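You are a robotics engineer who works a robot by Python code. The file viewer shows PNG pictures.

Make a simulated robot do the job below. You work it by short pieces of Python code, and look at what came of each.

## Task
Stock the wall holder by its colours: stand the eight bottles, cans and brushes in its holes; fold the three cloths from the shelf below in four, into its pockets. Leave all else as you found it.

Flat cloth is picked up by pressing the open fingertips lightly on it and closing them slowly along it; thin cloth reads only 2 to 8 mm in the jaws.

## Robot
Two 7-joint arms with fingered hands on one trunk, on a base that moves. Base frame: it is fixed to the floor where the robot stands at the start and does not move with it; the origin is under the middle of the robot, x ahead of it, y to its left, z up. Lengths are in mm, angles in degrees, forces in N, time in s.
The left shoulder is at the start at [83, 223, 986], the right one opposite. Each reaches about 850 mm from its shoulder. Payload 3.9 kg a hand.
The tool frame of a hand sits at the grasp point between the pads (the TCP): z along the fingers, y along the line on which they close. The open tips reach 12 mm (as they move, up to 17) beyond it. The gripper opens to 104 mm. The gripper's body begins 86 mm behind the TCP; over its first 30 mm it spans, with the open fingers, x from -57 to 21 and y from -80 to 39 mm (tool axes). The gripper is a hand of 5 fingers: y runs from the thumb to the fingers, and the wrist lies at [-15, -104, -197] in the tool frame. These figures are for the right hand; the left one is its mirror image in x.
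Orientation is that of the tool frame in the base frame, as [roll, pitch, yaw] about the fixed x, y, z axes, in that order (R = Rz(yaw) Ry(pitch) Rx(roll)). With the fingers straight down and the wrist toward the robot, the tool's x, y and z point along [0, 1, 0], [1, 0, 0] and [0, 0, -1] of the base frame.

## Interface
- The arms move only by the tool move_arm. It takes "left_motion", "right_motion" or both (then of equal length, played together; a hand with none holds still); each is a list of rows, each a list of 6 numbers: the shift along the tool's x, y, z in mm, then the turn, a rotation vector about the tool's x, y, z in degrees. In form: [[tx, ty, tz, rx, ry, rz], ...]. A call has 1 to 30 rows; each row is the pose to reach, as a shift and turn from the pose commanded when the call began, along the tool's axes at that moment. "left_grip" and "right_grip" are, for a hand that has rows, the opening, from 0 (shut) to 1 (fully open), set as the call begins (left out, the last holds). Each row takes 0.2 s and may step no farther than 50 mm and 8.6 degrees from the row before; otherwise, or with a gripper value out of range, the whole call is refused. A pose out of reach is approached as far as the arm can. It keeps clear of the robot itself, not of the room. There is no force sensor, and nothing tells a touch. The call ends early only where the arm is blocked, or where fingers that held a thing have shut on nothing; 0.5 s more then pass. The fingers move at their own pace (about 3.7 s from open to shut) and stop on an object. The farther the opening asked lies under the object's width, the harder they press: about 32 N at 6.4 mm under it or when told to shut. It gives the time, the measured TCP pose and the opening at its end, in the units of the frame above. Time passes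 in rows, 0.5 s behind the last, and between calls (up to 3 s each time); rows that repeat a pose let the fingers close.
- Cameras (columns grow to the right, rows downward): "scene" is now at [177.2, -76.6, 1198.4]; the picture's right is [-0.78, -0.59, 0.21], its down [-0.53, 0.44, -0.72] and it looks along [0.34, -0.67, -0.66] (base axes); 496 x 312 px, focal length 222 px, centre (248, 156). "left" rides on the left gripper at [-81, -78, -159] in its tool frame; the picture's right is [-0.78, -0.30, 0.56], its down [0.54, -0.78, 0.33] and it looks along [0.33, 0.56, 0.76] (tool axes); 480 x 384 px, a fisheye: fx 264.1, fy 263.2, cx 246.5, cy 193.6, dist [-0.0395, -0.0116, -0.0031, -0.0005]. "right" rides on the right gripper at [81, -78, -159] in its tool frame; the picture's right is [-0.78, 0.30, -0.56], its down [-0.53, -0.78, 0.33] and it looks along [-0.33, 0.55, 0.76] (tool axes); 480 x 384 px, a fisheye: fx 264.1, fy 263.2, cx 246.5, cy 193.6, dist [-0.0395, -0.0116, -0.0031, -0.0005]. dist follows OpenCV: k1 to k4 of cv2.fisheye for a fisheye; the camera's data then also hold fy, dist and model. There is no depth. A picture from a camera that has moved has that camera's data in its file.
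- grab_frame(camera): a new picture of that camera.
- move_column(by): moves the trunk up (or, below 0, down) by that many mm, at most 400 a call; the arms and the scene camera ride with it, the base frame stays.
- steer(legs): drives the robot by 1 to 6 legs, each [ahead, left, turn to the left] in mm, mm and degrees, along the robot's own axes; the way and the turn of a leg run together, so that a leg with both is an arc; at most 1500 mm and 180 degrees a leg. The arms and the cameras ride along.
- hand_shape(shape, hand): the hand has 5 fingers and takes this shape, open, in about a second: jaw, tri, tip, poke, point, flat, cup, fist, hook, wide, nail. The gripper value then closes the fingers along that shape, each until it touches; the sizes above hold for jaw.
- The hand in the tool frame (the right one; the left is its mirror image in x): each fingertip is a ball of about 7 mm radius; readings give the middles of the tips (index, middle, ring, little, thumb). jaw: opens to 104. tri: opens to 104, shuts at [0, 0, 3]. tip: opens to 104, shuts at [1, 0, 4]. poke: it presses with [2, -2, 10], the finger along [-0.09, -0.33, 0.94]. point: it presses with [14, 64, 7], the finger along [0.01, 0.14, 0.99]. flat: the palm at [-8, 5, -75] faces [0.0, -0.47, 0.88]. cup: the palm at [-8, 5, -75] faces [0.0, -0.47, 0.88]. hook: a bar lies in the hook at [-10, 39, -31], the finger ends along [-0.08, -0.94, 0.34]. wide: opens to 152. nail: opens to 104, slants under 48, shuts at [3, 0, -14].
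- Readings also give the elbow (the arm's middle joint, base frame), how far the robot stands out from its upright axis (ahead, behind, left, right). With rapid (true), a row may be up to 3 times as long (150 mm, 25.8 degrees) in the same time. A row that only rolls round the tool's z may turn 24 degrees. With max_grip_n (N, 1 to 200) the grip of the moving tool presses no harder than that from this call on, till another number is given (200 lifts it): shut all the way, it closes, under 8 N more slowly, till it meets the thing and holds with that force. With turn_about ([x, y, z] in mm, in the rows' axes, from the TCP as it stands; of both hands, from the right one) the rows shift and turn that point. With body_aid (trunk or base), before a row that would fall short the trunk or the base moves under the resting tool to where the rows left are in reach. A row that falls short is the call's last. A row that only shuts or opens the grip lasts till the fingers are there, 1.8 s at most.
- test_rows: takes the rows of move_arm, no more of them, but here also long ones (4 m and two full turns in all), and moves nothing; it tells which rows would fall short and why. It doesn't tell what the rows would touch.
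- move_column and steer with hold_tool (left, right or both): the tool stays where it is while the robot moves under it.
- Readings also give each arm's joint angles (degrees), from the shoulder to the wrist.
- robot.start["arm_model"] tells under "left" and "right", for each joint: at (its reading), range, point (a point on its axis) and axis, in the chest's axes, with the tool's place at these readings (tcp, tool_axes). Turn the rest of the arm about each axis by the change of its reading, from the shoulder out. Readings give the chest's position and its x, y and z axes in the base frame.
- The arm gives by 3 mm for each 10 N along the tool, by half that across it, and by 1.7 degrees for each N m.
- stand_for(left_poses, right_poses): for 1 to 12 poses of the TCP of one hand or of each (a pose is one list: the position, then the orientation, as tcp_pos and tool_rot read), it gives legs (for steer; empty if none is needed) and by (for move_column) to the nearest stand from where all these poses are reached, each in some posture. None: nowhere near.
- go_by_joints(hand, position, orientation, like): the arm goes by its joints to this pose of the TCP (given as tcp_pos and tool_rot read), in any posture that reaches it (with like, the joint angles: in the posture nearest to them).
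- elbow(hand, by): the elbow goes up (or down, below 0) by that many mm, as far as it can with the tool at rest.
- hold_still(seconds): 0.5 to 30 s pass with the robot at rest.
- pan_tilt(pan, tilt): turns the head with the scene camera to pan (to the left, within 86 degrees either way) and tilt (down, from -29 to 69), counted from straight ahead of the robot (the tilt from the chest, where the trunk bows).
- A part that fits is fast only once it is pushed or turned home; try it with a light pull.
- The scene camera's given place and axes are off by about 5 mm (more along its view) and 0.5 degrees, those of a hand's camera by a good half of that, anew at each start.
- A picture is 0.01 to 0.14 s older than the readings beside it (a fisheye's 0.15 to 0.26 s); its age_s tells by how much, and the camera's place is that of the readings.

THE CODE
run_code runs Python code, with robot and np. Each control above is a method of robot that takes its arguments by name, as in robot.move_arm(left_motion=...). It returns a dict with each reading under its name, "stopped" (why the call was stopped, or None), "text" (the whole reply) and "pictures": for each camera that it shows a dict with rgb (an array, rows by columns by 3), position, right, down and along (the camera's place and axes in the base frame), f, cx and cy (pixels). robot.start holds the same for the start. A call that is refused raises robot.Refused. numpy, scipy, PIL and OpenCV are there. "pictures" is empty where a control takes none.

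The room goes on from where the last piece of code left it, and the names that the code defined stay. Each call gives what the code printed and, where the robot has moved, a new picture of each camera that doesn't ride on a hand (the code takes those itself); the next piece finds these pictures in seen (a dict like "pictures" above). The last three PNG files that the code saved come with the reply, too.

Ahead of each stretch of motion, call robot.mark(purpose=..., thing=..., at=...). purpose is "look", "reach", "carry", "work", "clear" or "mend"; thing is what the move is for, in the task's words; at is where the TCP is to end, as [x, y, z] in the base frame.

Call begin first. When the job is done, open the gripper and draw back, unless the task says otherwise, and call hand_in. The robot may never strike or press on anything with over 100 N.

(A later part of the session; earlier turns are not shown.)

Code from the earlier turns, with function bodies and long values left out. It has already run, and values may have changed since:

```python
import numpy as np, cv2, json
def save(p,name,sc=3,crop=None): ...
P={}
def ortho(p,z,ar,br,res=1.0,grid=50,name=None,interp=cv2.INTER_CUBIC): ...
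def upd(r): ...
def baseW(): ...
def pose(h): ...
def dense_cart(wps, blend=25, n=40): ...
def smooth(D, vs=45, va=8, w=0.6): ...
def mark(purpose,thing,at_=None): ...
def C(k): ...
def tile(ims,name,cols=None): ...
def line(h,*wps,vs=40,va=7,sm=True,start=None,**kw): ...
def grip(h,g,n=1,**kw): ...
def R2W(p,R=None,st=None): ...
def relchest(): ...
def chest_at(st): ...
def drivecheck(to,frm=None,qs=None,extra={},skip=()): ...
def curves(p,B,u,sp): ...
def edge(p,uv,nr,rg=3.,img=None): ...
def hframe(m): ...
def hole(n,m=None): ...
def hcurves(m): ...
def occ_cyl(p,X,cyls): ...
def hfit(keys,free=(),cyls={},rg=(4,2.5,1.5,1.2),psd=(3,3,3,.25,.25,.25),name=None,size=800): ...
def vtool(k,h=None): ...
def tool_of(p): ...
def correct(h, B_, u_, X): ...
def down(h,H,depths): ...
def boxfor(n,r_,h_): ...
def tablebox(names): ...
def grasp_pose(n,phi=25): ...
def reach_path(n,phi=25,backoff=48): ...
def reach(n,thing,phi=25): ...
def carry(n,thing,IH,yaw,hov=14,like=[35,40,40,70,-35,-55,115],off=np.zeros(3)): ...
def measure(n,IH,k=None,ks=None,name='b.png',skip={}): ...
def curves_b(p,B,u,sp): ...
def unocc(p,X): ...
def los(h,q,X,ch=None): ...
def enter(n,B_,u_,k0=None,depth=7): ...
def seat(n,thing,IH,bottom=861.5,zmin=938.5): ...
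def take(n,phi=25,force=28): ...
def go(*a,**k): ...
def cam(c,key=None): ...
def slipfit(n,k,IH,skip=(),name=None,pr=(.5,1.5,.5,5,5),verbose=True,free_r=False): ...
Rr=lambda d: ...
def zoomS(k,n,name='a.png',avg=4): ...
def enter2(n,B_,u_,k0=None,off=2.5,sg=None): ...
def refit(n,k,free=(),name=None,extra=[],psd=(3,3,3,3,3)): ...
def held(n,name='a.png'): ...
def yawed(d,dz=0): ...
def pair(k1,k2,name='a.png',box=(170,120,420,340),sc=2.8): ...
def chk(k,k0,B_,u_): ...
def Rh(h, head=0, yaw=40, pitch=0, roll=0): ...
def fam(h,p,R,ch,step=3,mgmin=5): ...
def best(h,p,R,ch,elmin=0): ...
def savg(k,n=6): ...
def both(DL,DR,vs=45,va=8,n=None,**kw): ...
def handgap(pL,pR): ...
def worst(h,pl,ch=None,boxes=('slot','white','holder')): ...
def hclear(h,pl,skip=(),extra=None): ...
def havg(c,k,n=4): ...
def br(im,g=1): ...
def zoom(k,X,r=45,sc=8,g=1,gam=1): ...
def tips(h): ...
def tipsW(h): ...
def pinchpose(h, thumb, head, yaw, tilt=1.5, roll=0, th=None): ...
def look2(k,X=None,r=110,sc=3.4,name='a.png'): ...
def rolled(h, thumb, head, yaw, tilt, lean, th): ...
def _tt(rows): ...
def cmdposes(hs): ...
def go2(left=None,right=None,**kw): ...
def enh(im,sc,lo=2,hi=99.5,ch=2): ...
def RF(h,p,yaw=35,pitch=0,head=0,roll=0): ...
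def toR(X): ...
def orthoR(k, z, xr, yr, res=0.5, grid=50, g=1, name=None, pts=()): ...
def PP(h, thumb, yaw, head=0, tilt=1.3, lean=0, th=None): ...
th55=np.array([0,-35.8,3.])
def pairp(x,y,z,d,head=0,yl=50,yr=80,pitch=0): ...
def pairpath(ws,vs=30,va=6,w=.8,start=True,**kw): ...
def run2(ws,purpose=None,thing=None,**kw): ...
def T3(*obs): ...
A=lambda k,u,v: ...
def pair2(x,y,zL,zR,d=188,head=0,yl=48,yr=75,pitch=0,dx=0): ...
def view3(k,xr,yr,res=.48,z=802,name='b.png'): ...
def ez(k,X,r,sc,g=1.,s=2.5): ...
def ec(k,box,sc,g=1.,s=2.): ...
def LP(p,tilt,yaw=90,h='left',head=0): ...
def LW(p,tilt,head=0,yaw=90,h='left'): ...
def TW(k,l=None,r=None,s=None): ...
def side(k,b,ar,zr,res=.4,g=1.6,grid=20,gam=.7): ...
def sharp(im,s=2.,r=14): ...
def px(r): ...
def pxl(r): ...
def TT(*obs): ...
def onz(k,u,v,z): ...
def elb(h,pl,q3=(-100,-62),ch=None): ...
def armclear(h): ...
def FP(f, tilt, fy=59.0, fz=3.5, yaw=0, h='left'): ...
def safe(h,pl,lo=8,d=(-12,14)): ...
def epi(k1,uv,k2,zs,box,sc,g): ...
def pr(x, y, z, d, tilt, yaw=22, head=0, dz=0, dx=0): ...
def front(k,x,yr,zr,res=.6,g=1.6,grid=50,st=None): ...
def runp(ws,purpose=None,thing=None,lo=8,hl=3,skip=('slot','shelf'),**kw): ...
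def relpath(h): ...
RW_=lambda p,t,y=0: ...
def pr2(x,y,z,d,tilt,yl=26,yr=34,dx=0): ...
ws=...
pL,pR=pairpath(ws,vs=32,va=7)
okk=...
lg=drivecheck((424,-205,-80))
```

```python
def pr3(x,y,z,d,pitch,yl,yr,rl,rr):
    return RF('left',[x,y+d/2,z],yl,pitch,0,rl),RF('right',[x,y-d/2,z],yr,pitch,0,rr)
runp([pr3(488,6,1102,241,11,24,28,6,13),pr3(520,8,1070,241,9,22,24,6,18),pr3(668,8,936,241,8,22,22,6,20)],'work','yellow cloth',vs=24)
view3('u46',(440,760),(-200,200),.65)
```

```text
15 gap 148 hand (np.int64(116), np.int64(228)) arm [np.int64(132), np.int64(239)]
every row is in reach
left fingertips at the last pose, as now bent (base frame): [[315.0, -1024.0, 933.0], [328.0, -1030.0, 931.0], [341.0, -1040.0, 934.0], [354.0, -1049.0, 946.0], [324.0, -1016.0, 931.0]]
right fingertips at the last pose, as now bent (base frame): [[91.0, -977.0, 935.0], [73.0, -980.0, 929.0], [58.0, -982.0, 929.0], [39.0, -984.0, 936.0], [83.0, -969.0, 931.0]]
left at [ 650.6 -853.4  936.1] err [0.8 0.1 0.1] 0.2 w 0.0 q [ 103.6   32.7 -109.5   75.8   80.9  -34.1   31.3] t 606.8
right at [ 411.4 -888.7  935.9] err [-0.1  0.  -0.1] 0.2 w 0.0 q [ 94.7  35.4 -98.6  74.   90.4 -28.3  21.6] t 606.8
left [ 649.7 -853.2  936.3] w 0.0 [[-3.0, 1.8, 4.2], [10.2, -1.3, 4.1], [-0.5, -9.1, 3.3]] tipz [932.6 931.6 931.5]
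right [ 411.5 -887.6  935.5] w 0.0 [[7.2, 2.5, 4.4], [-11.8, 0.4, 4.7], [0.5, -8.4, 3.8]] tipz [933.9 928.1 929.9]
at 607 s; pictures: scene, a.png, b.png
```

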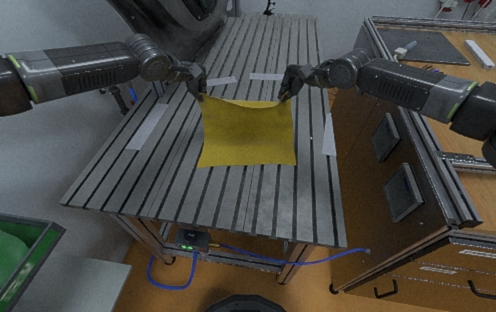

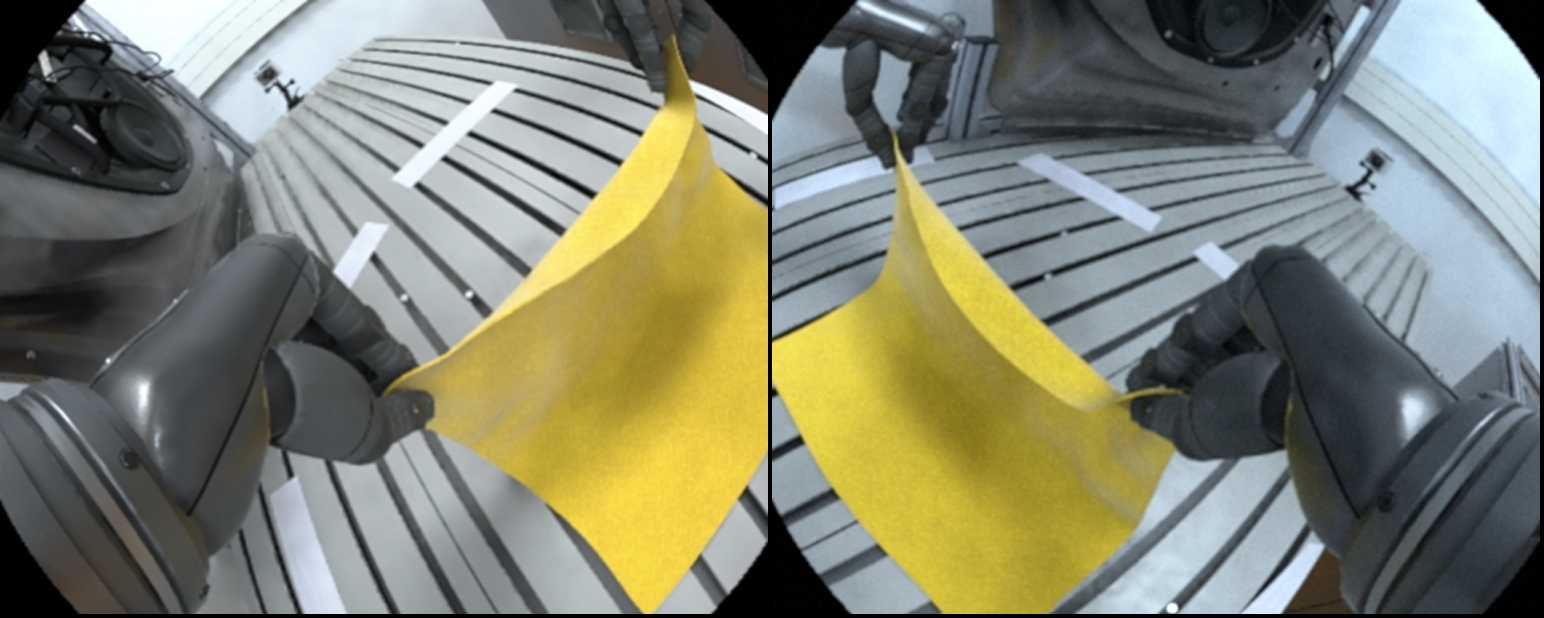

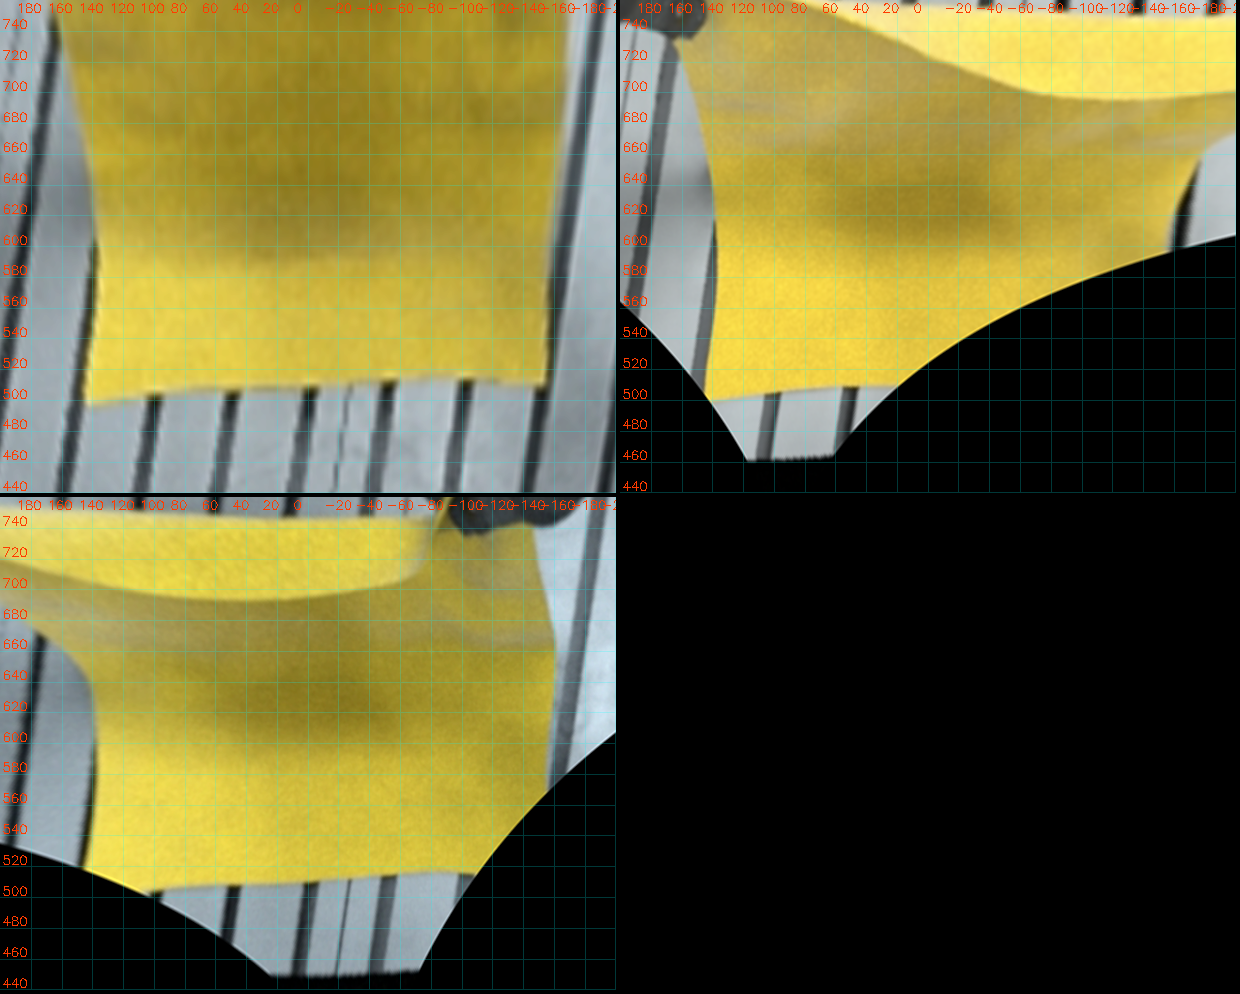

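```python
mid=(LP([610,129,897],19,24,'left'),RF('right',[619,-116,897],30,16,0,17))
runp([mid,pr2(562,4,850,248,31,27,40,dx=-13),pr2(530,3,823,250,37,28,43,dx=-17)],vs=20,va=5);print(armclear('left'),armclear('right'))
view3('u47',(440,720),(-200,200),.6)
```

```text
12 gap 157 hand (np.int64(117), np.int64(139)) arm [np.int64(27), np.int64(68)]
every row is in reach
left fingertips at the last pose, as now bent (base frame): [[343.0, -881.0, 820.0], [355.0, -889.0, 819.0], [368.0, -898.0, 822.0], [384.0, -904.0, 834.0], [351.0, -876.0, 815.0]]
right fingertips at the last pose, as now bent (base frame): [[107.0, -847.0, 821.0], [91.0, -856.0, 819.0], [76.0, -861.0, 823.0], [59.0, -864.0, 833.0], [97.0, -844.0, 815.0]]
left at [ 627.7 -708.1  822.7] err [-0.2  0.5 -0.3] 0.2 w 0.0 q [ 55.7  55.  -83.8 111.9 -24.1 -30.7  92.6] t 610.2
right at [ 383.3 -761.9  823.1] err [0.2 0.  0.1] 0.3 w 0.0 q [ 51.2  52.4 -71.9 100.8  20.2  -6.   42.7] t 610.2
[54, 47, 37, 32, 41, 68] [253, 222, 192, 162, 135, 69]
left [ 626.9 -707.5  822.8] w 0.0 [[-2.3, 1.2, 3.6], [10.2, -1.3, 4.1], [-0.6, -9.8, 3.1]] tipz [820.6 818.7 814.4]
right [ 383.4 -761.1  822.4] w 0.0 [[7.2, 2.5, 4.4], [-11.3, 0.3, 4.5], [-0.5, -8.7, 3.3]] tipz [820.4 819.  814.6]
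at 610 s; pictures: scene, a.png, b.png
```

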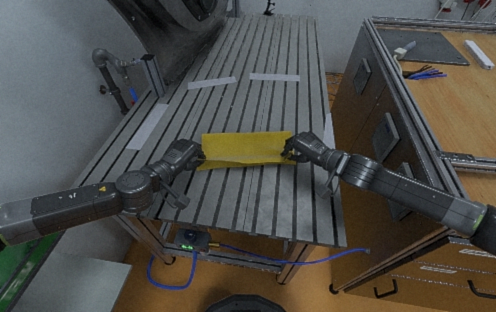

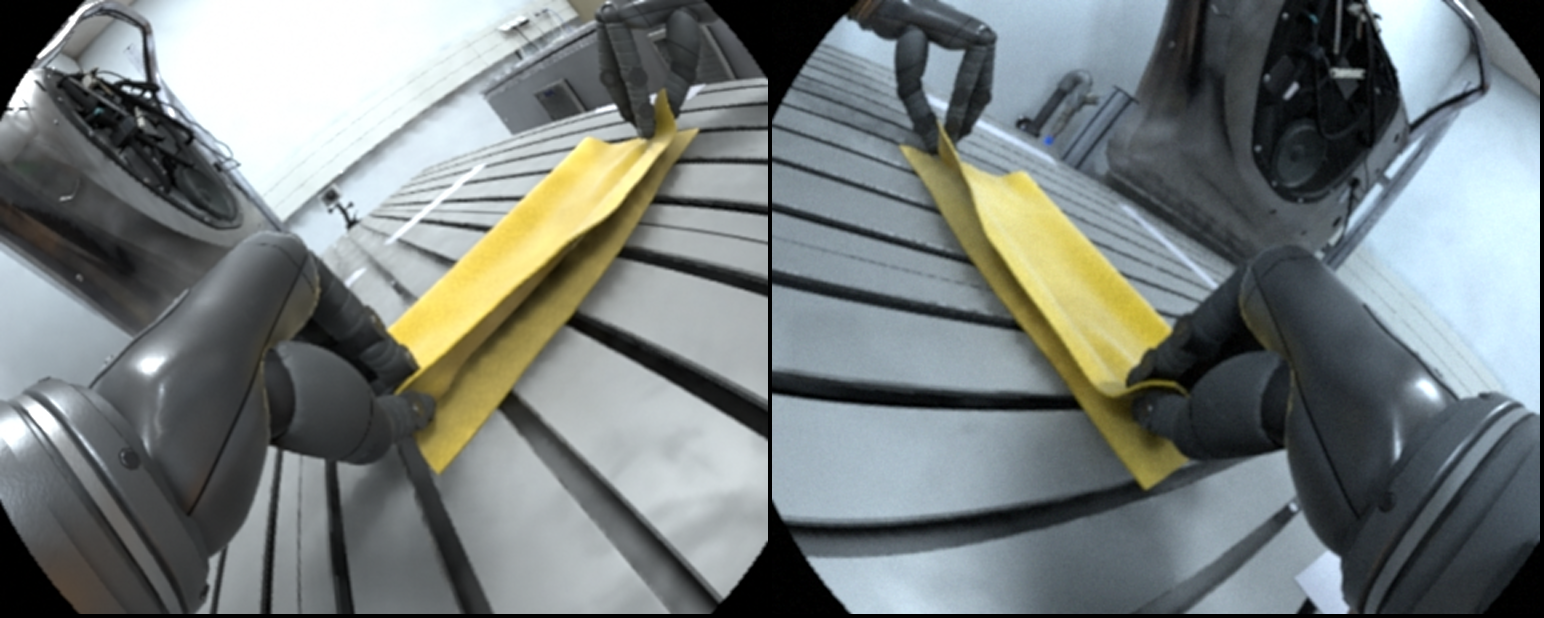

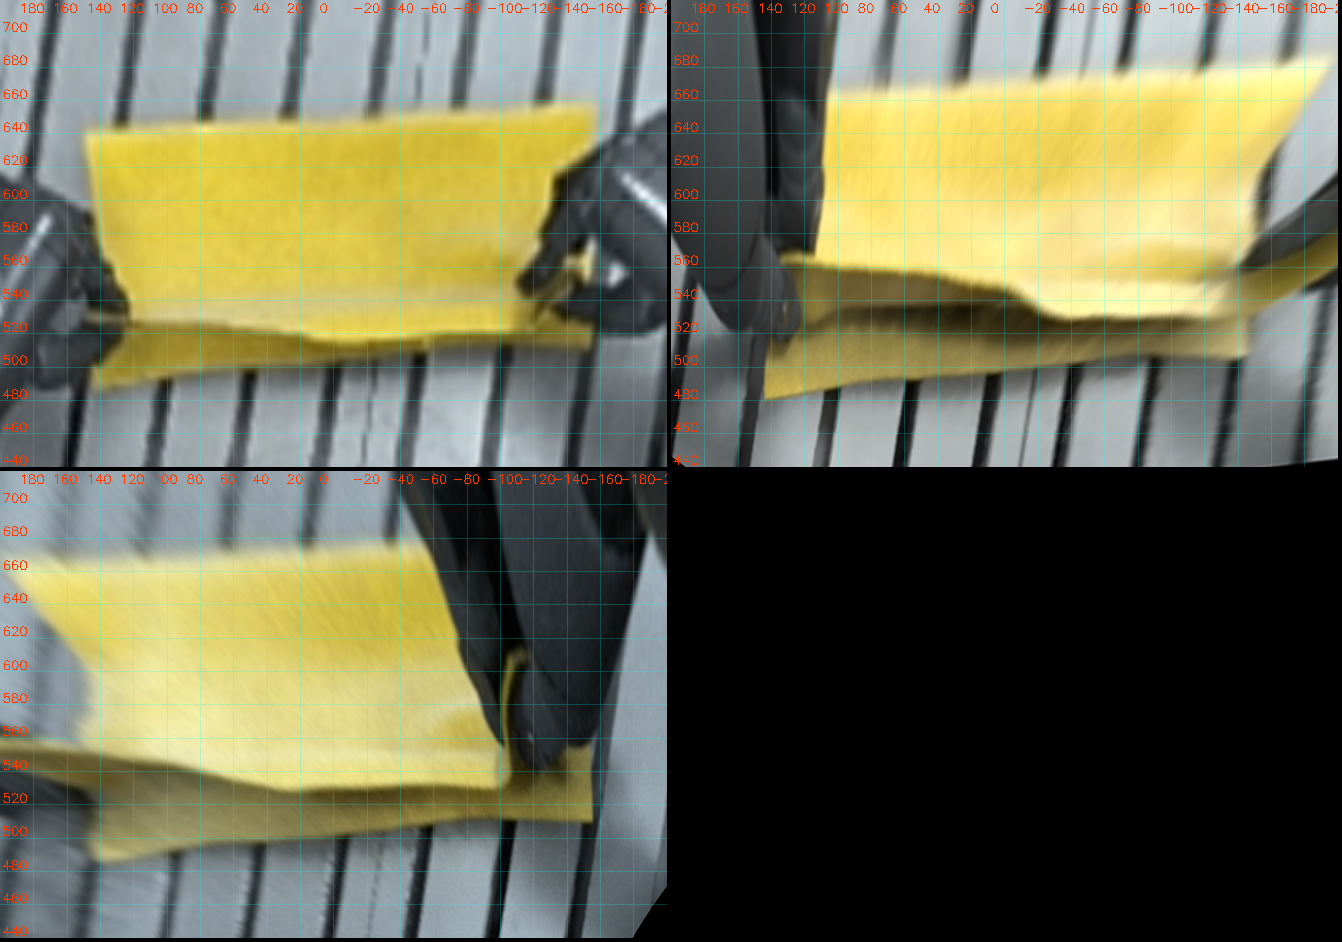

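```python
aL,aR=relpath('left'),relpath('right')
DL=smooth(dense_cart([aL[-1],LP([465,195,900],25,37,'left'),LP([480,250,965],12,45,'left')]));DR=smooth(dense_cart([aR[-1],LP([512,-125,892],14,52,'right'),LP([552,-8,878],2,90,'right')]))
bL,bR=both(DL,DR,vs=35,va=7.5,ein=False);pL,pR=aL+bL,aR+bR
print(len(pL),handgap(pL,pR).min(),hclear('left',pL,skip=('slot',)).min(),hclear('right',pR,skip=('slot',)).min())
if safe('left',pL[::2]) and safe('right',pR[::2]) and go2(pL,pR,test=True)['text'].startswith('every'):
    mark('clear','yellow cloth',aR[-1][0]);go2(pL[:7],pR[:7],lg=.53,rg=.53)
    mark('reach','yellow cloth',pR[-1][0]);go2(pL[7:],pR[7:])
    view3('u48',(440,720),(-200,200),.6)
```

```text
17 172 96 115
left arm clear [ 28  31  34  41  76 113 152 153 162]
right arm clear [ 70  74  79  94 164 209 194 169 170]
every row is in reach
left fingertips at the last pose, as now bent (base frame): [[472.0, -863.0, 962.0], [482.0, -874.0, 961.0], [490.0, -887.0, 964.0], [500.0, -900.0, 977.0], [483.0, -860.0, 960.0]]
right fingertips at the last pose, as now bent (base frame): [[212.0, -877.0, 874.0], [207.0, -895.0, 874.0], [203.0, -910.0, 878.0], [201.0, -925.0, 890.0], [201.0, -883.0, 875.0]]
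left at [ 636.8 -677.5  844.6] err [-0.7 -0.1 -0.2] 0.2 w 56.2 q [ 57.6  61.2 -85.7 119.9 -23.1 -32.9  92.8] t 612.9
right at [ 359.  -740.6  844.6] err [0.5 0.4 0.2] 0.2 w 54.9 q [ 50.6  59.1 -70.7 108.   21.2  -6.8  43.6] t 612.9
left at [ 743.  -650.3  965.5] err [ 0.4 -0.5  0.5] 0.3 w 56.2 q [ 122.6   71.8 -122.4  111.7  106.7  -33.7  -13.9] t 616.3
right at [ 498.5 -759.2  877.4] err [ 0.6 -0.5 -0.6] 0.2 w 55.1 q [  93.9   19.4 -101.4   64.8  128.1  -54.7  -58.8] t 616.3
left [ 742.1 -649.6  965.5] w 56.2 [[-5.8, 35.4, 3.9], [11.2, 34.5, 4.1], [0.1, -36.3, 2.7]] tipz [969.  968.6 955.4]
right [ 498.6 -759.   877.1] w 55.1 [[6.4, 35.2, 5.2], [-11.1, 34.0, 4.1], [-0.5, -36.3, 3.1]] tipz [873.3 874.3 872.7]
at 616 s; pictures: scene, a.png, b.png
```

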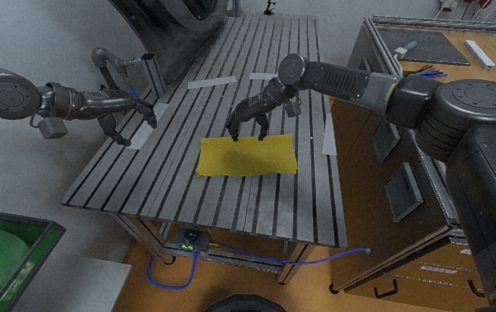

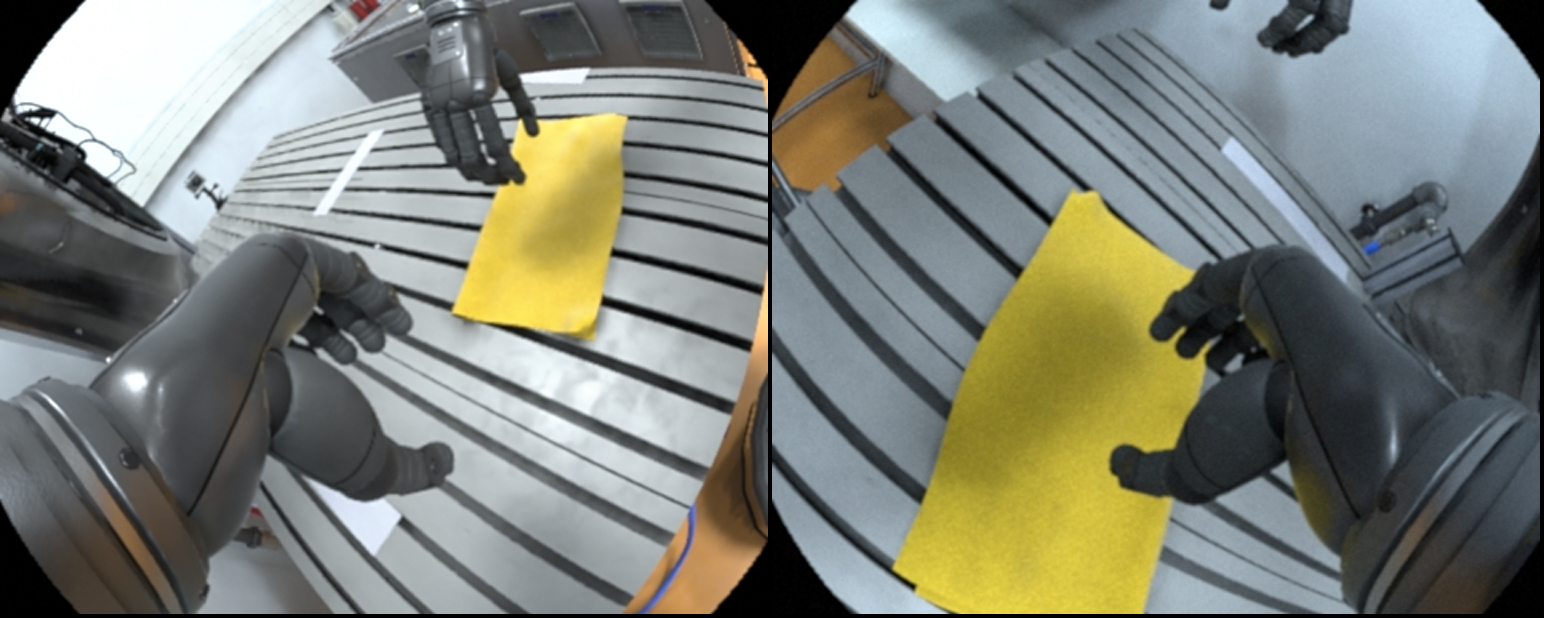

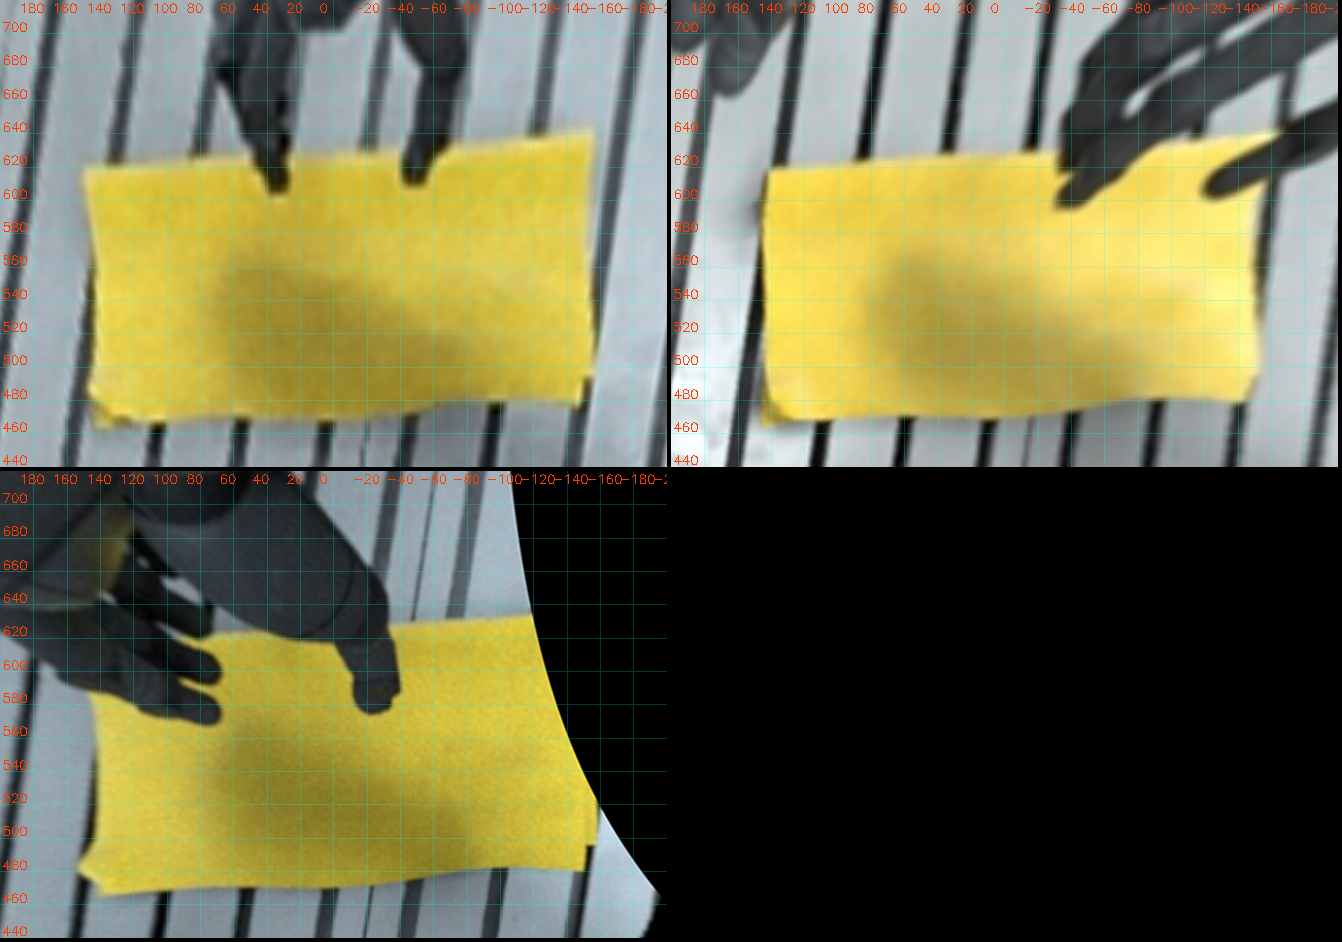

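```python
G=PP('right',[545.5,-5-35.5,804.6],90,head=2.5,tilt=.2,th=th55)
pl=line('right',(G[0]+[0,0,22],G[1]),G,vs=16)
if safe('right',pl[-2:]) and go2(None,pl,test=True)['text'].startswith('every'):
    mark('reach','yellow cloth',G[0]);go2(None,pl);print(tipsW('right')[:,2])
    mark('work','yellow cloth',G[0]);grip('right',.25,max_grip_n=15)
    go2(None,[(G[0]+[0,0,3],G[1])]*5,rg=0,max_grip_n=12)
    view3('u49',(440,720),(-200,200),.6)
```

```text
right arm clear [158 154]
every row is in reach
right fingertips at the last pose, as now bent (base frame): [[249.0, -876.0, 803.0], [245.0, -892.0, 804.0], [243.0, -909.0, 808.0], [243.0, -924.0, 820.0], [178.0, -870.0, 804.0]]
right at [ 501.  -750.6  812.1] err [ 1.1 -0.4  4.4] 0.3 w 55.1 q [  87.7   16.7 -102.8   61.3  126.   -52.1  -63.7] t 618.2
[808.  808.3 808.7]
right w 21.1 [[6.1, 10.7, 2.0], [-11.1, 13.0, 1.7], [1.8, -5.6, -0.4]] t 619.8
right at [ 502.1 -749.7  811.8] err [2.2 0.5 1.1] 0.2 w 10.1 q [  87.8   16.7 -102.8   61.7  125.8  -52.   -63.2] t 622.1
left [ 742.  -649.2  964.8] w 56.2 [[-5.8, 35.4, 3.9], [11.2, 34.5, 4.1], [0.1, -36.3, 2.7]] tipz [968.4 967.9 954.7]
right [ 502.  -749.5  811.6] w 10.1 [[6.5, 9.6, 3.1], [-10.9, 8.8, 2.2], [0.8, -6.5, 0.8]] tipz [808.6 809.5 810.8]
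at 622 s; pictures: scene, a.png, b.png
```

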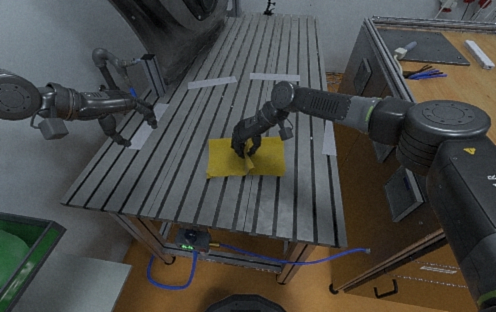

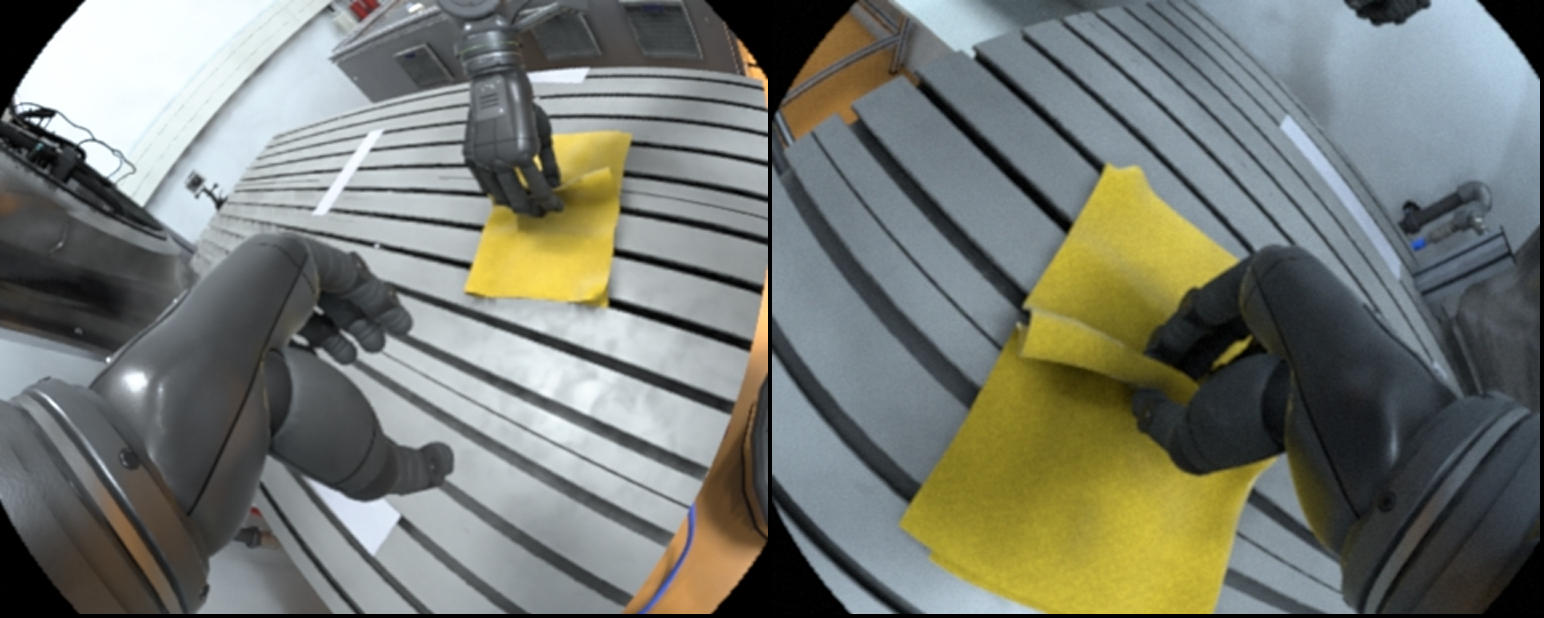

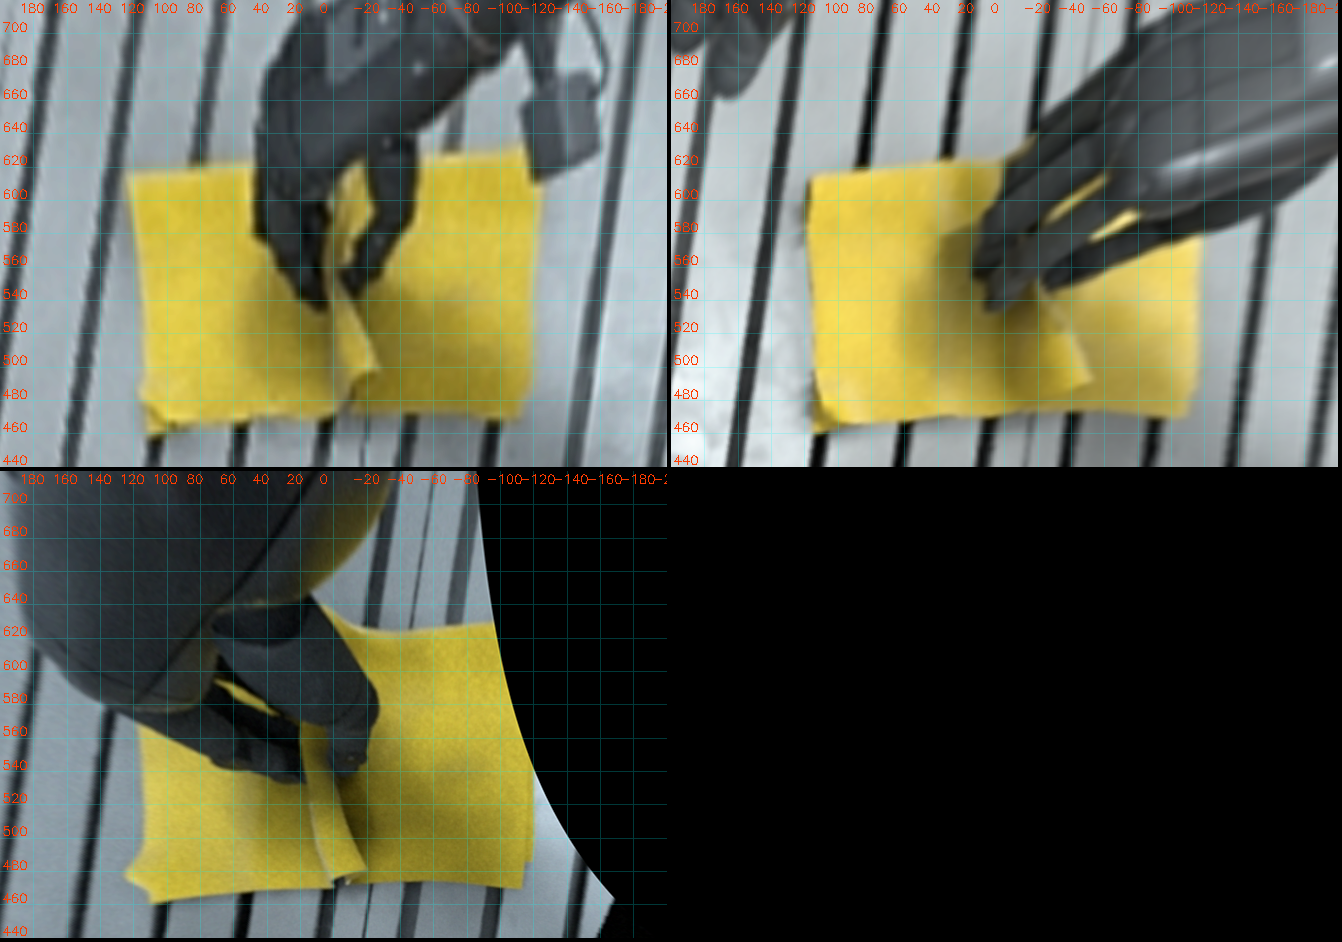

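```python
DR=smooth(dense_cart([pose('right'),LP([546,-4,900],1,92,'right'),LP([560,-4,975],4,82,'right'),LP([615,0,1060],14,8,'right')]))
DL=dense_cart([pose('left'),LP([470,270,1040],10,45,'left')])
pL,pR=both(DL,DR,vs=26,va=7)
print(len(pL),handgap(pL,pR).min(),hclear('left',pL).min(),hclear('right',pR,skip=('slot',)).min())
if safe('left',pL[::4]) and safe('right',pR[::2]) and handgap(pL,pR).min()>20 and go2(pL,pR,test=True)['text'].startswith('every'):
    mark('work','yellow cloth',pR[-1][0]);go2(pL,pR,max_grip_n=10)
    look2('u50');savg('u50');save(br(P['u50']['rgb'],1.5),'b.png',3)
    lg=drivecheck((330,-130,0))
```

```text
19 158 147 193
left arm clear [211 224 235 220 230]
right arm clear [167 212 261 308 326 335 340 342 343 343]
every row is in reach
left fingertips at the last pose, as now bent (base frame): [[464.0, -873.0, 1042.0], [474.0, -887.0, 1042.0], [483.0, -901.0, 1045.0], [492.0, -914.0, 1058.0], [526.0, -840.0, 1031.0]]
right fingertips at the last pose, as now bent (base frame): [[210.0, -956.0, 1059.0], [193.0, -955.0, 1059.0], [176.0, -951.0, 1060.0], [161.0, -947.0, 1073.0], [206.0, -940.0, 1057.0]]
left at [ 760.7 -637.2 1039.7] err [-0.2 -0.3 -0.3] 0.1 w 56.2 q [ 130.4   73.4 -116.4  109.7  111.9  -48.6  -13.8] t 626.6
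right at [ 515.  -819.8 1060.1] err [0.  0.1 0.1] 0.2 w 7.0 q [ 127.1   12.8 -119.6   85.7   72.9  -50.5   77.3] t 626.6
left [ 759.8 -636.3 1039.8] w 56.2 [[-5.8, 35.4, 3.9], [11.2, 34.5, 4.1], [0.1, -36.3, 2.7]] tipz [1042.  1041.7 1030.9]
right [ 515.6 -818.4 1059.7] w 7.0 [[6.1, 10.1, 4.0], [-10.8, 7.6, 3.5], [0.2, -7.9, 0.8]] tipz [1058.3 1058.2 1057.1]
leg [-136.5, -0.6, 81.6] min clear L,R,base,torso [126. 103.  42.  17.] at [ 3 11  0  2]
at 627 s; pictures: scene, a.png, b.png
```

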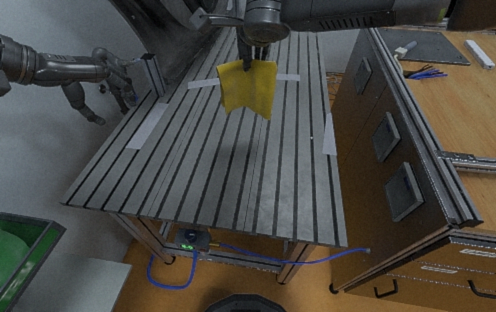

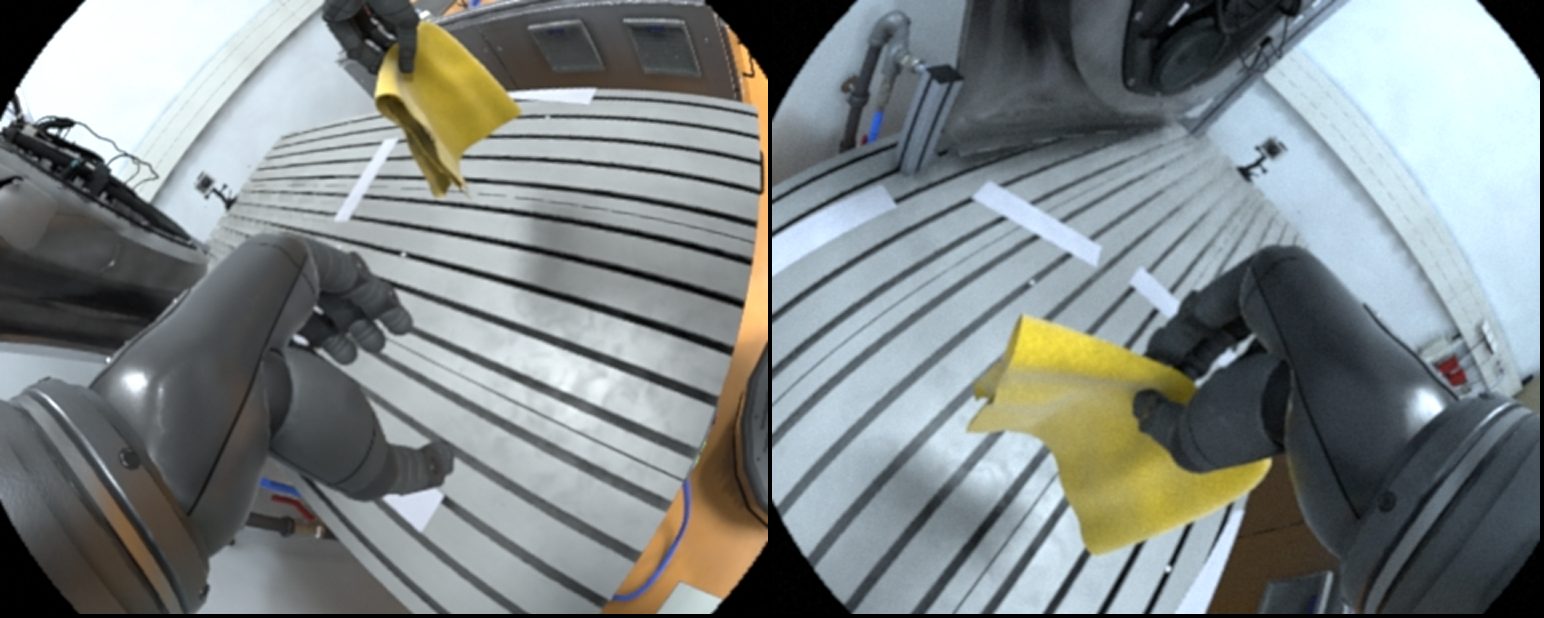

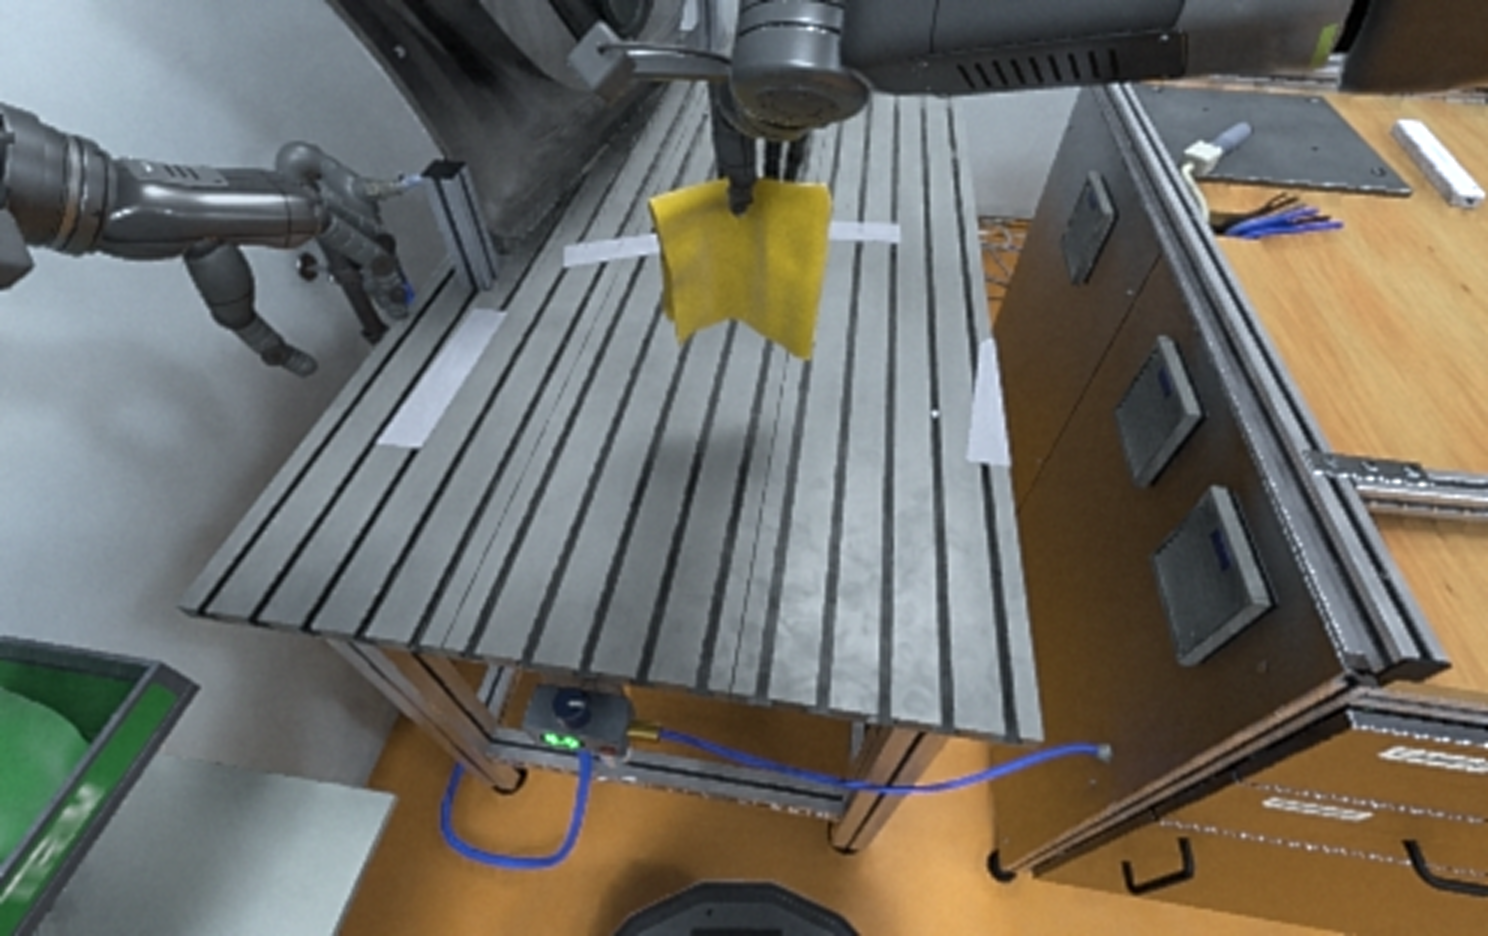

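```python
mark('carry','yellow cloth',(918,-123,897));upd(robot.steer(legs=[lg]));print(baseW())
look2('u51');savg('u51');save(br(P['u51']['rgb'],1.5),'b.png',3)
for q in('u51','lu51','ru51'):P[q]['bw']=baseW()
tile([br(ortho(C('u51'),893,(820,1120),(-460,240),.6),1.5),br(ortho(C('ru51'),893,(820,1120),(-460,240),.6),1.5)],'c.png',1)
```

```text
[ 327.8 -131.9   -0.1]
left [ 802.5  146.4 1039.9] w 56.2 [[-5.8, 35.4, 3.9], [11.2, 34.5, 4.1], [0.1, -36.3, 2.7]] tipz [1042.1 1041.8 1031. ]
right [ 949.  -122.4 1059.4] w 7.0 [[6.1, 10.1, 4.0], [-10.8, 7.6, 3.5], [1.0, -6.8, 0.2]] tipz [1058.  1057.9 1057.6]
at 633 s; pictures: scene, a.png, b.png, c.png
```

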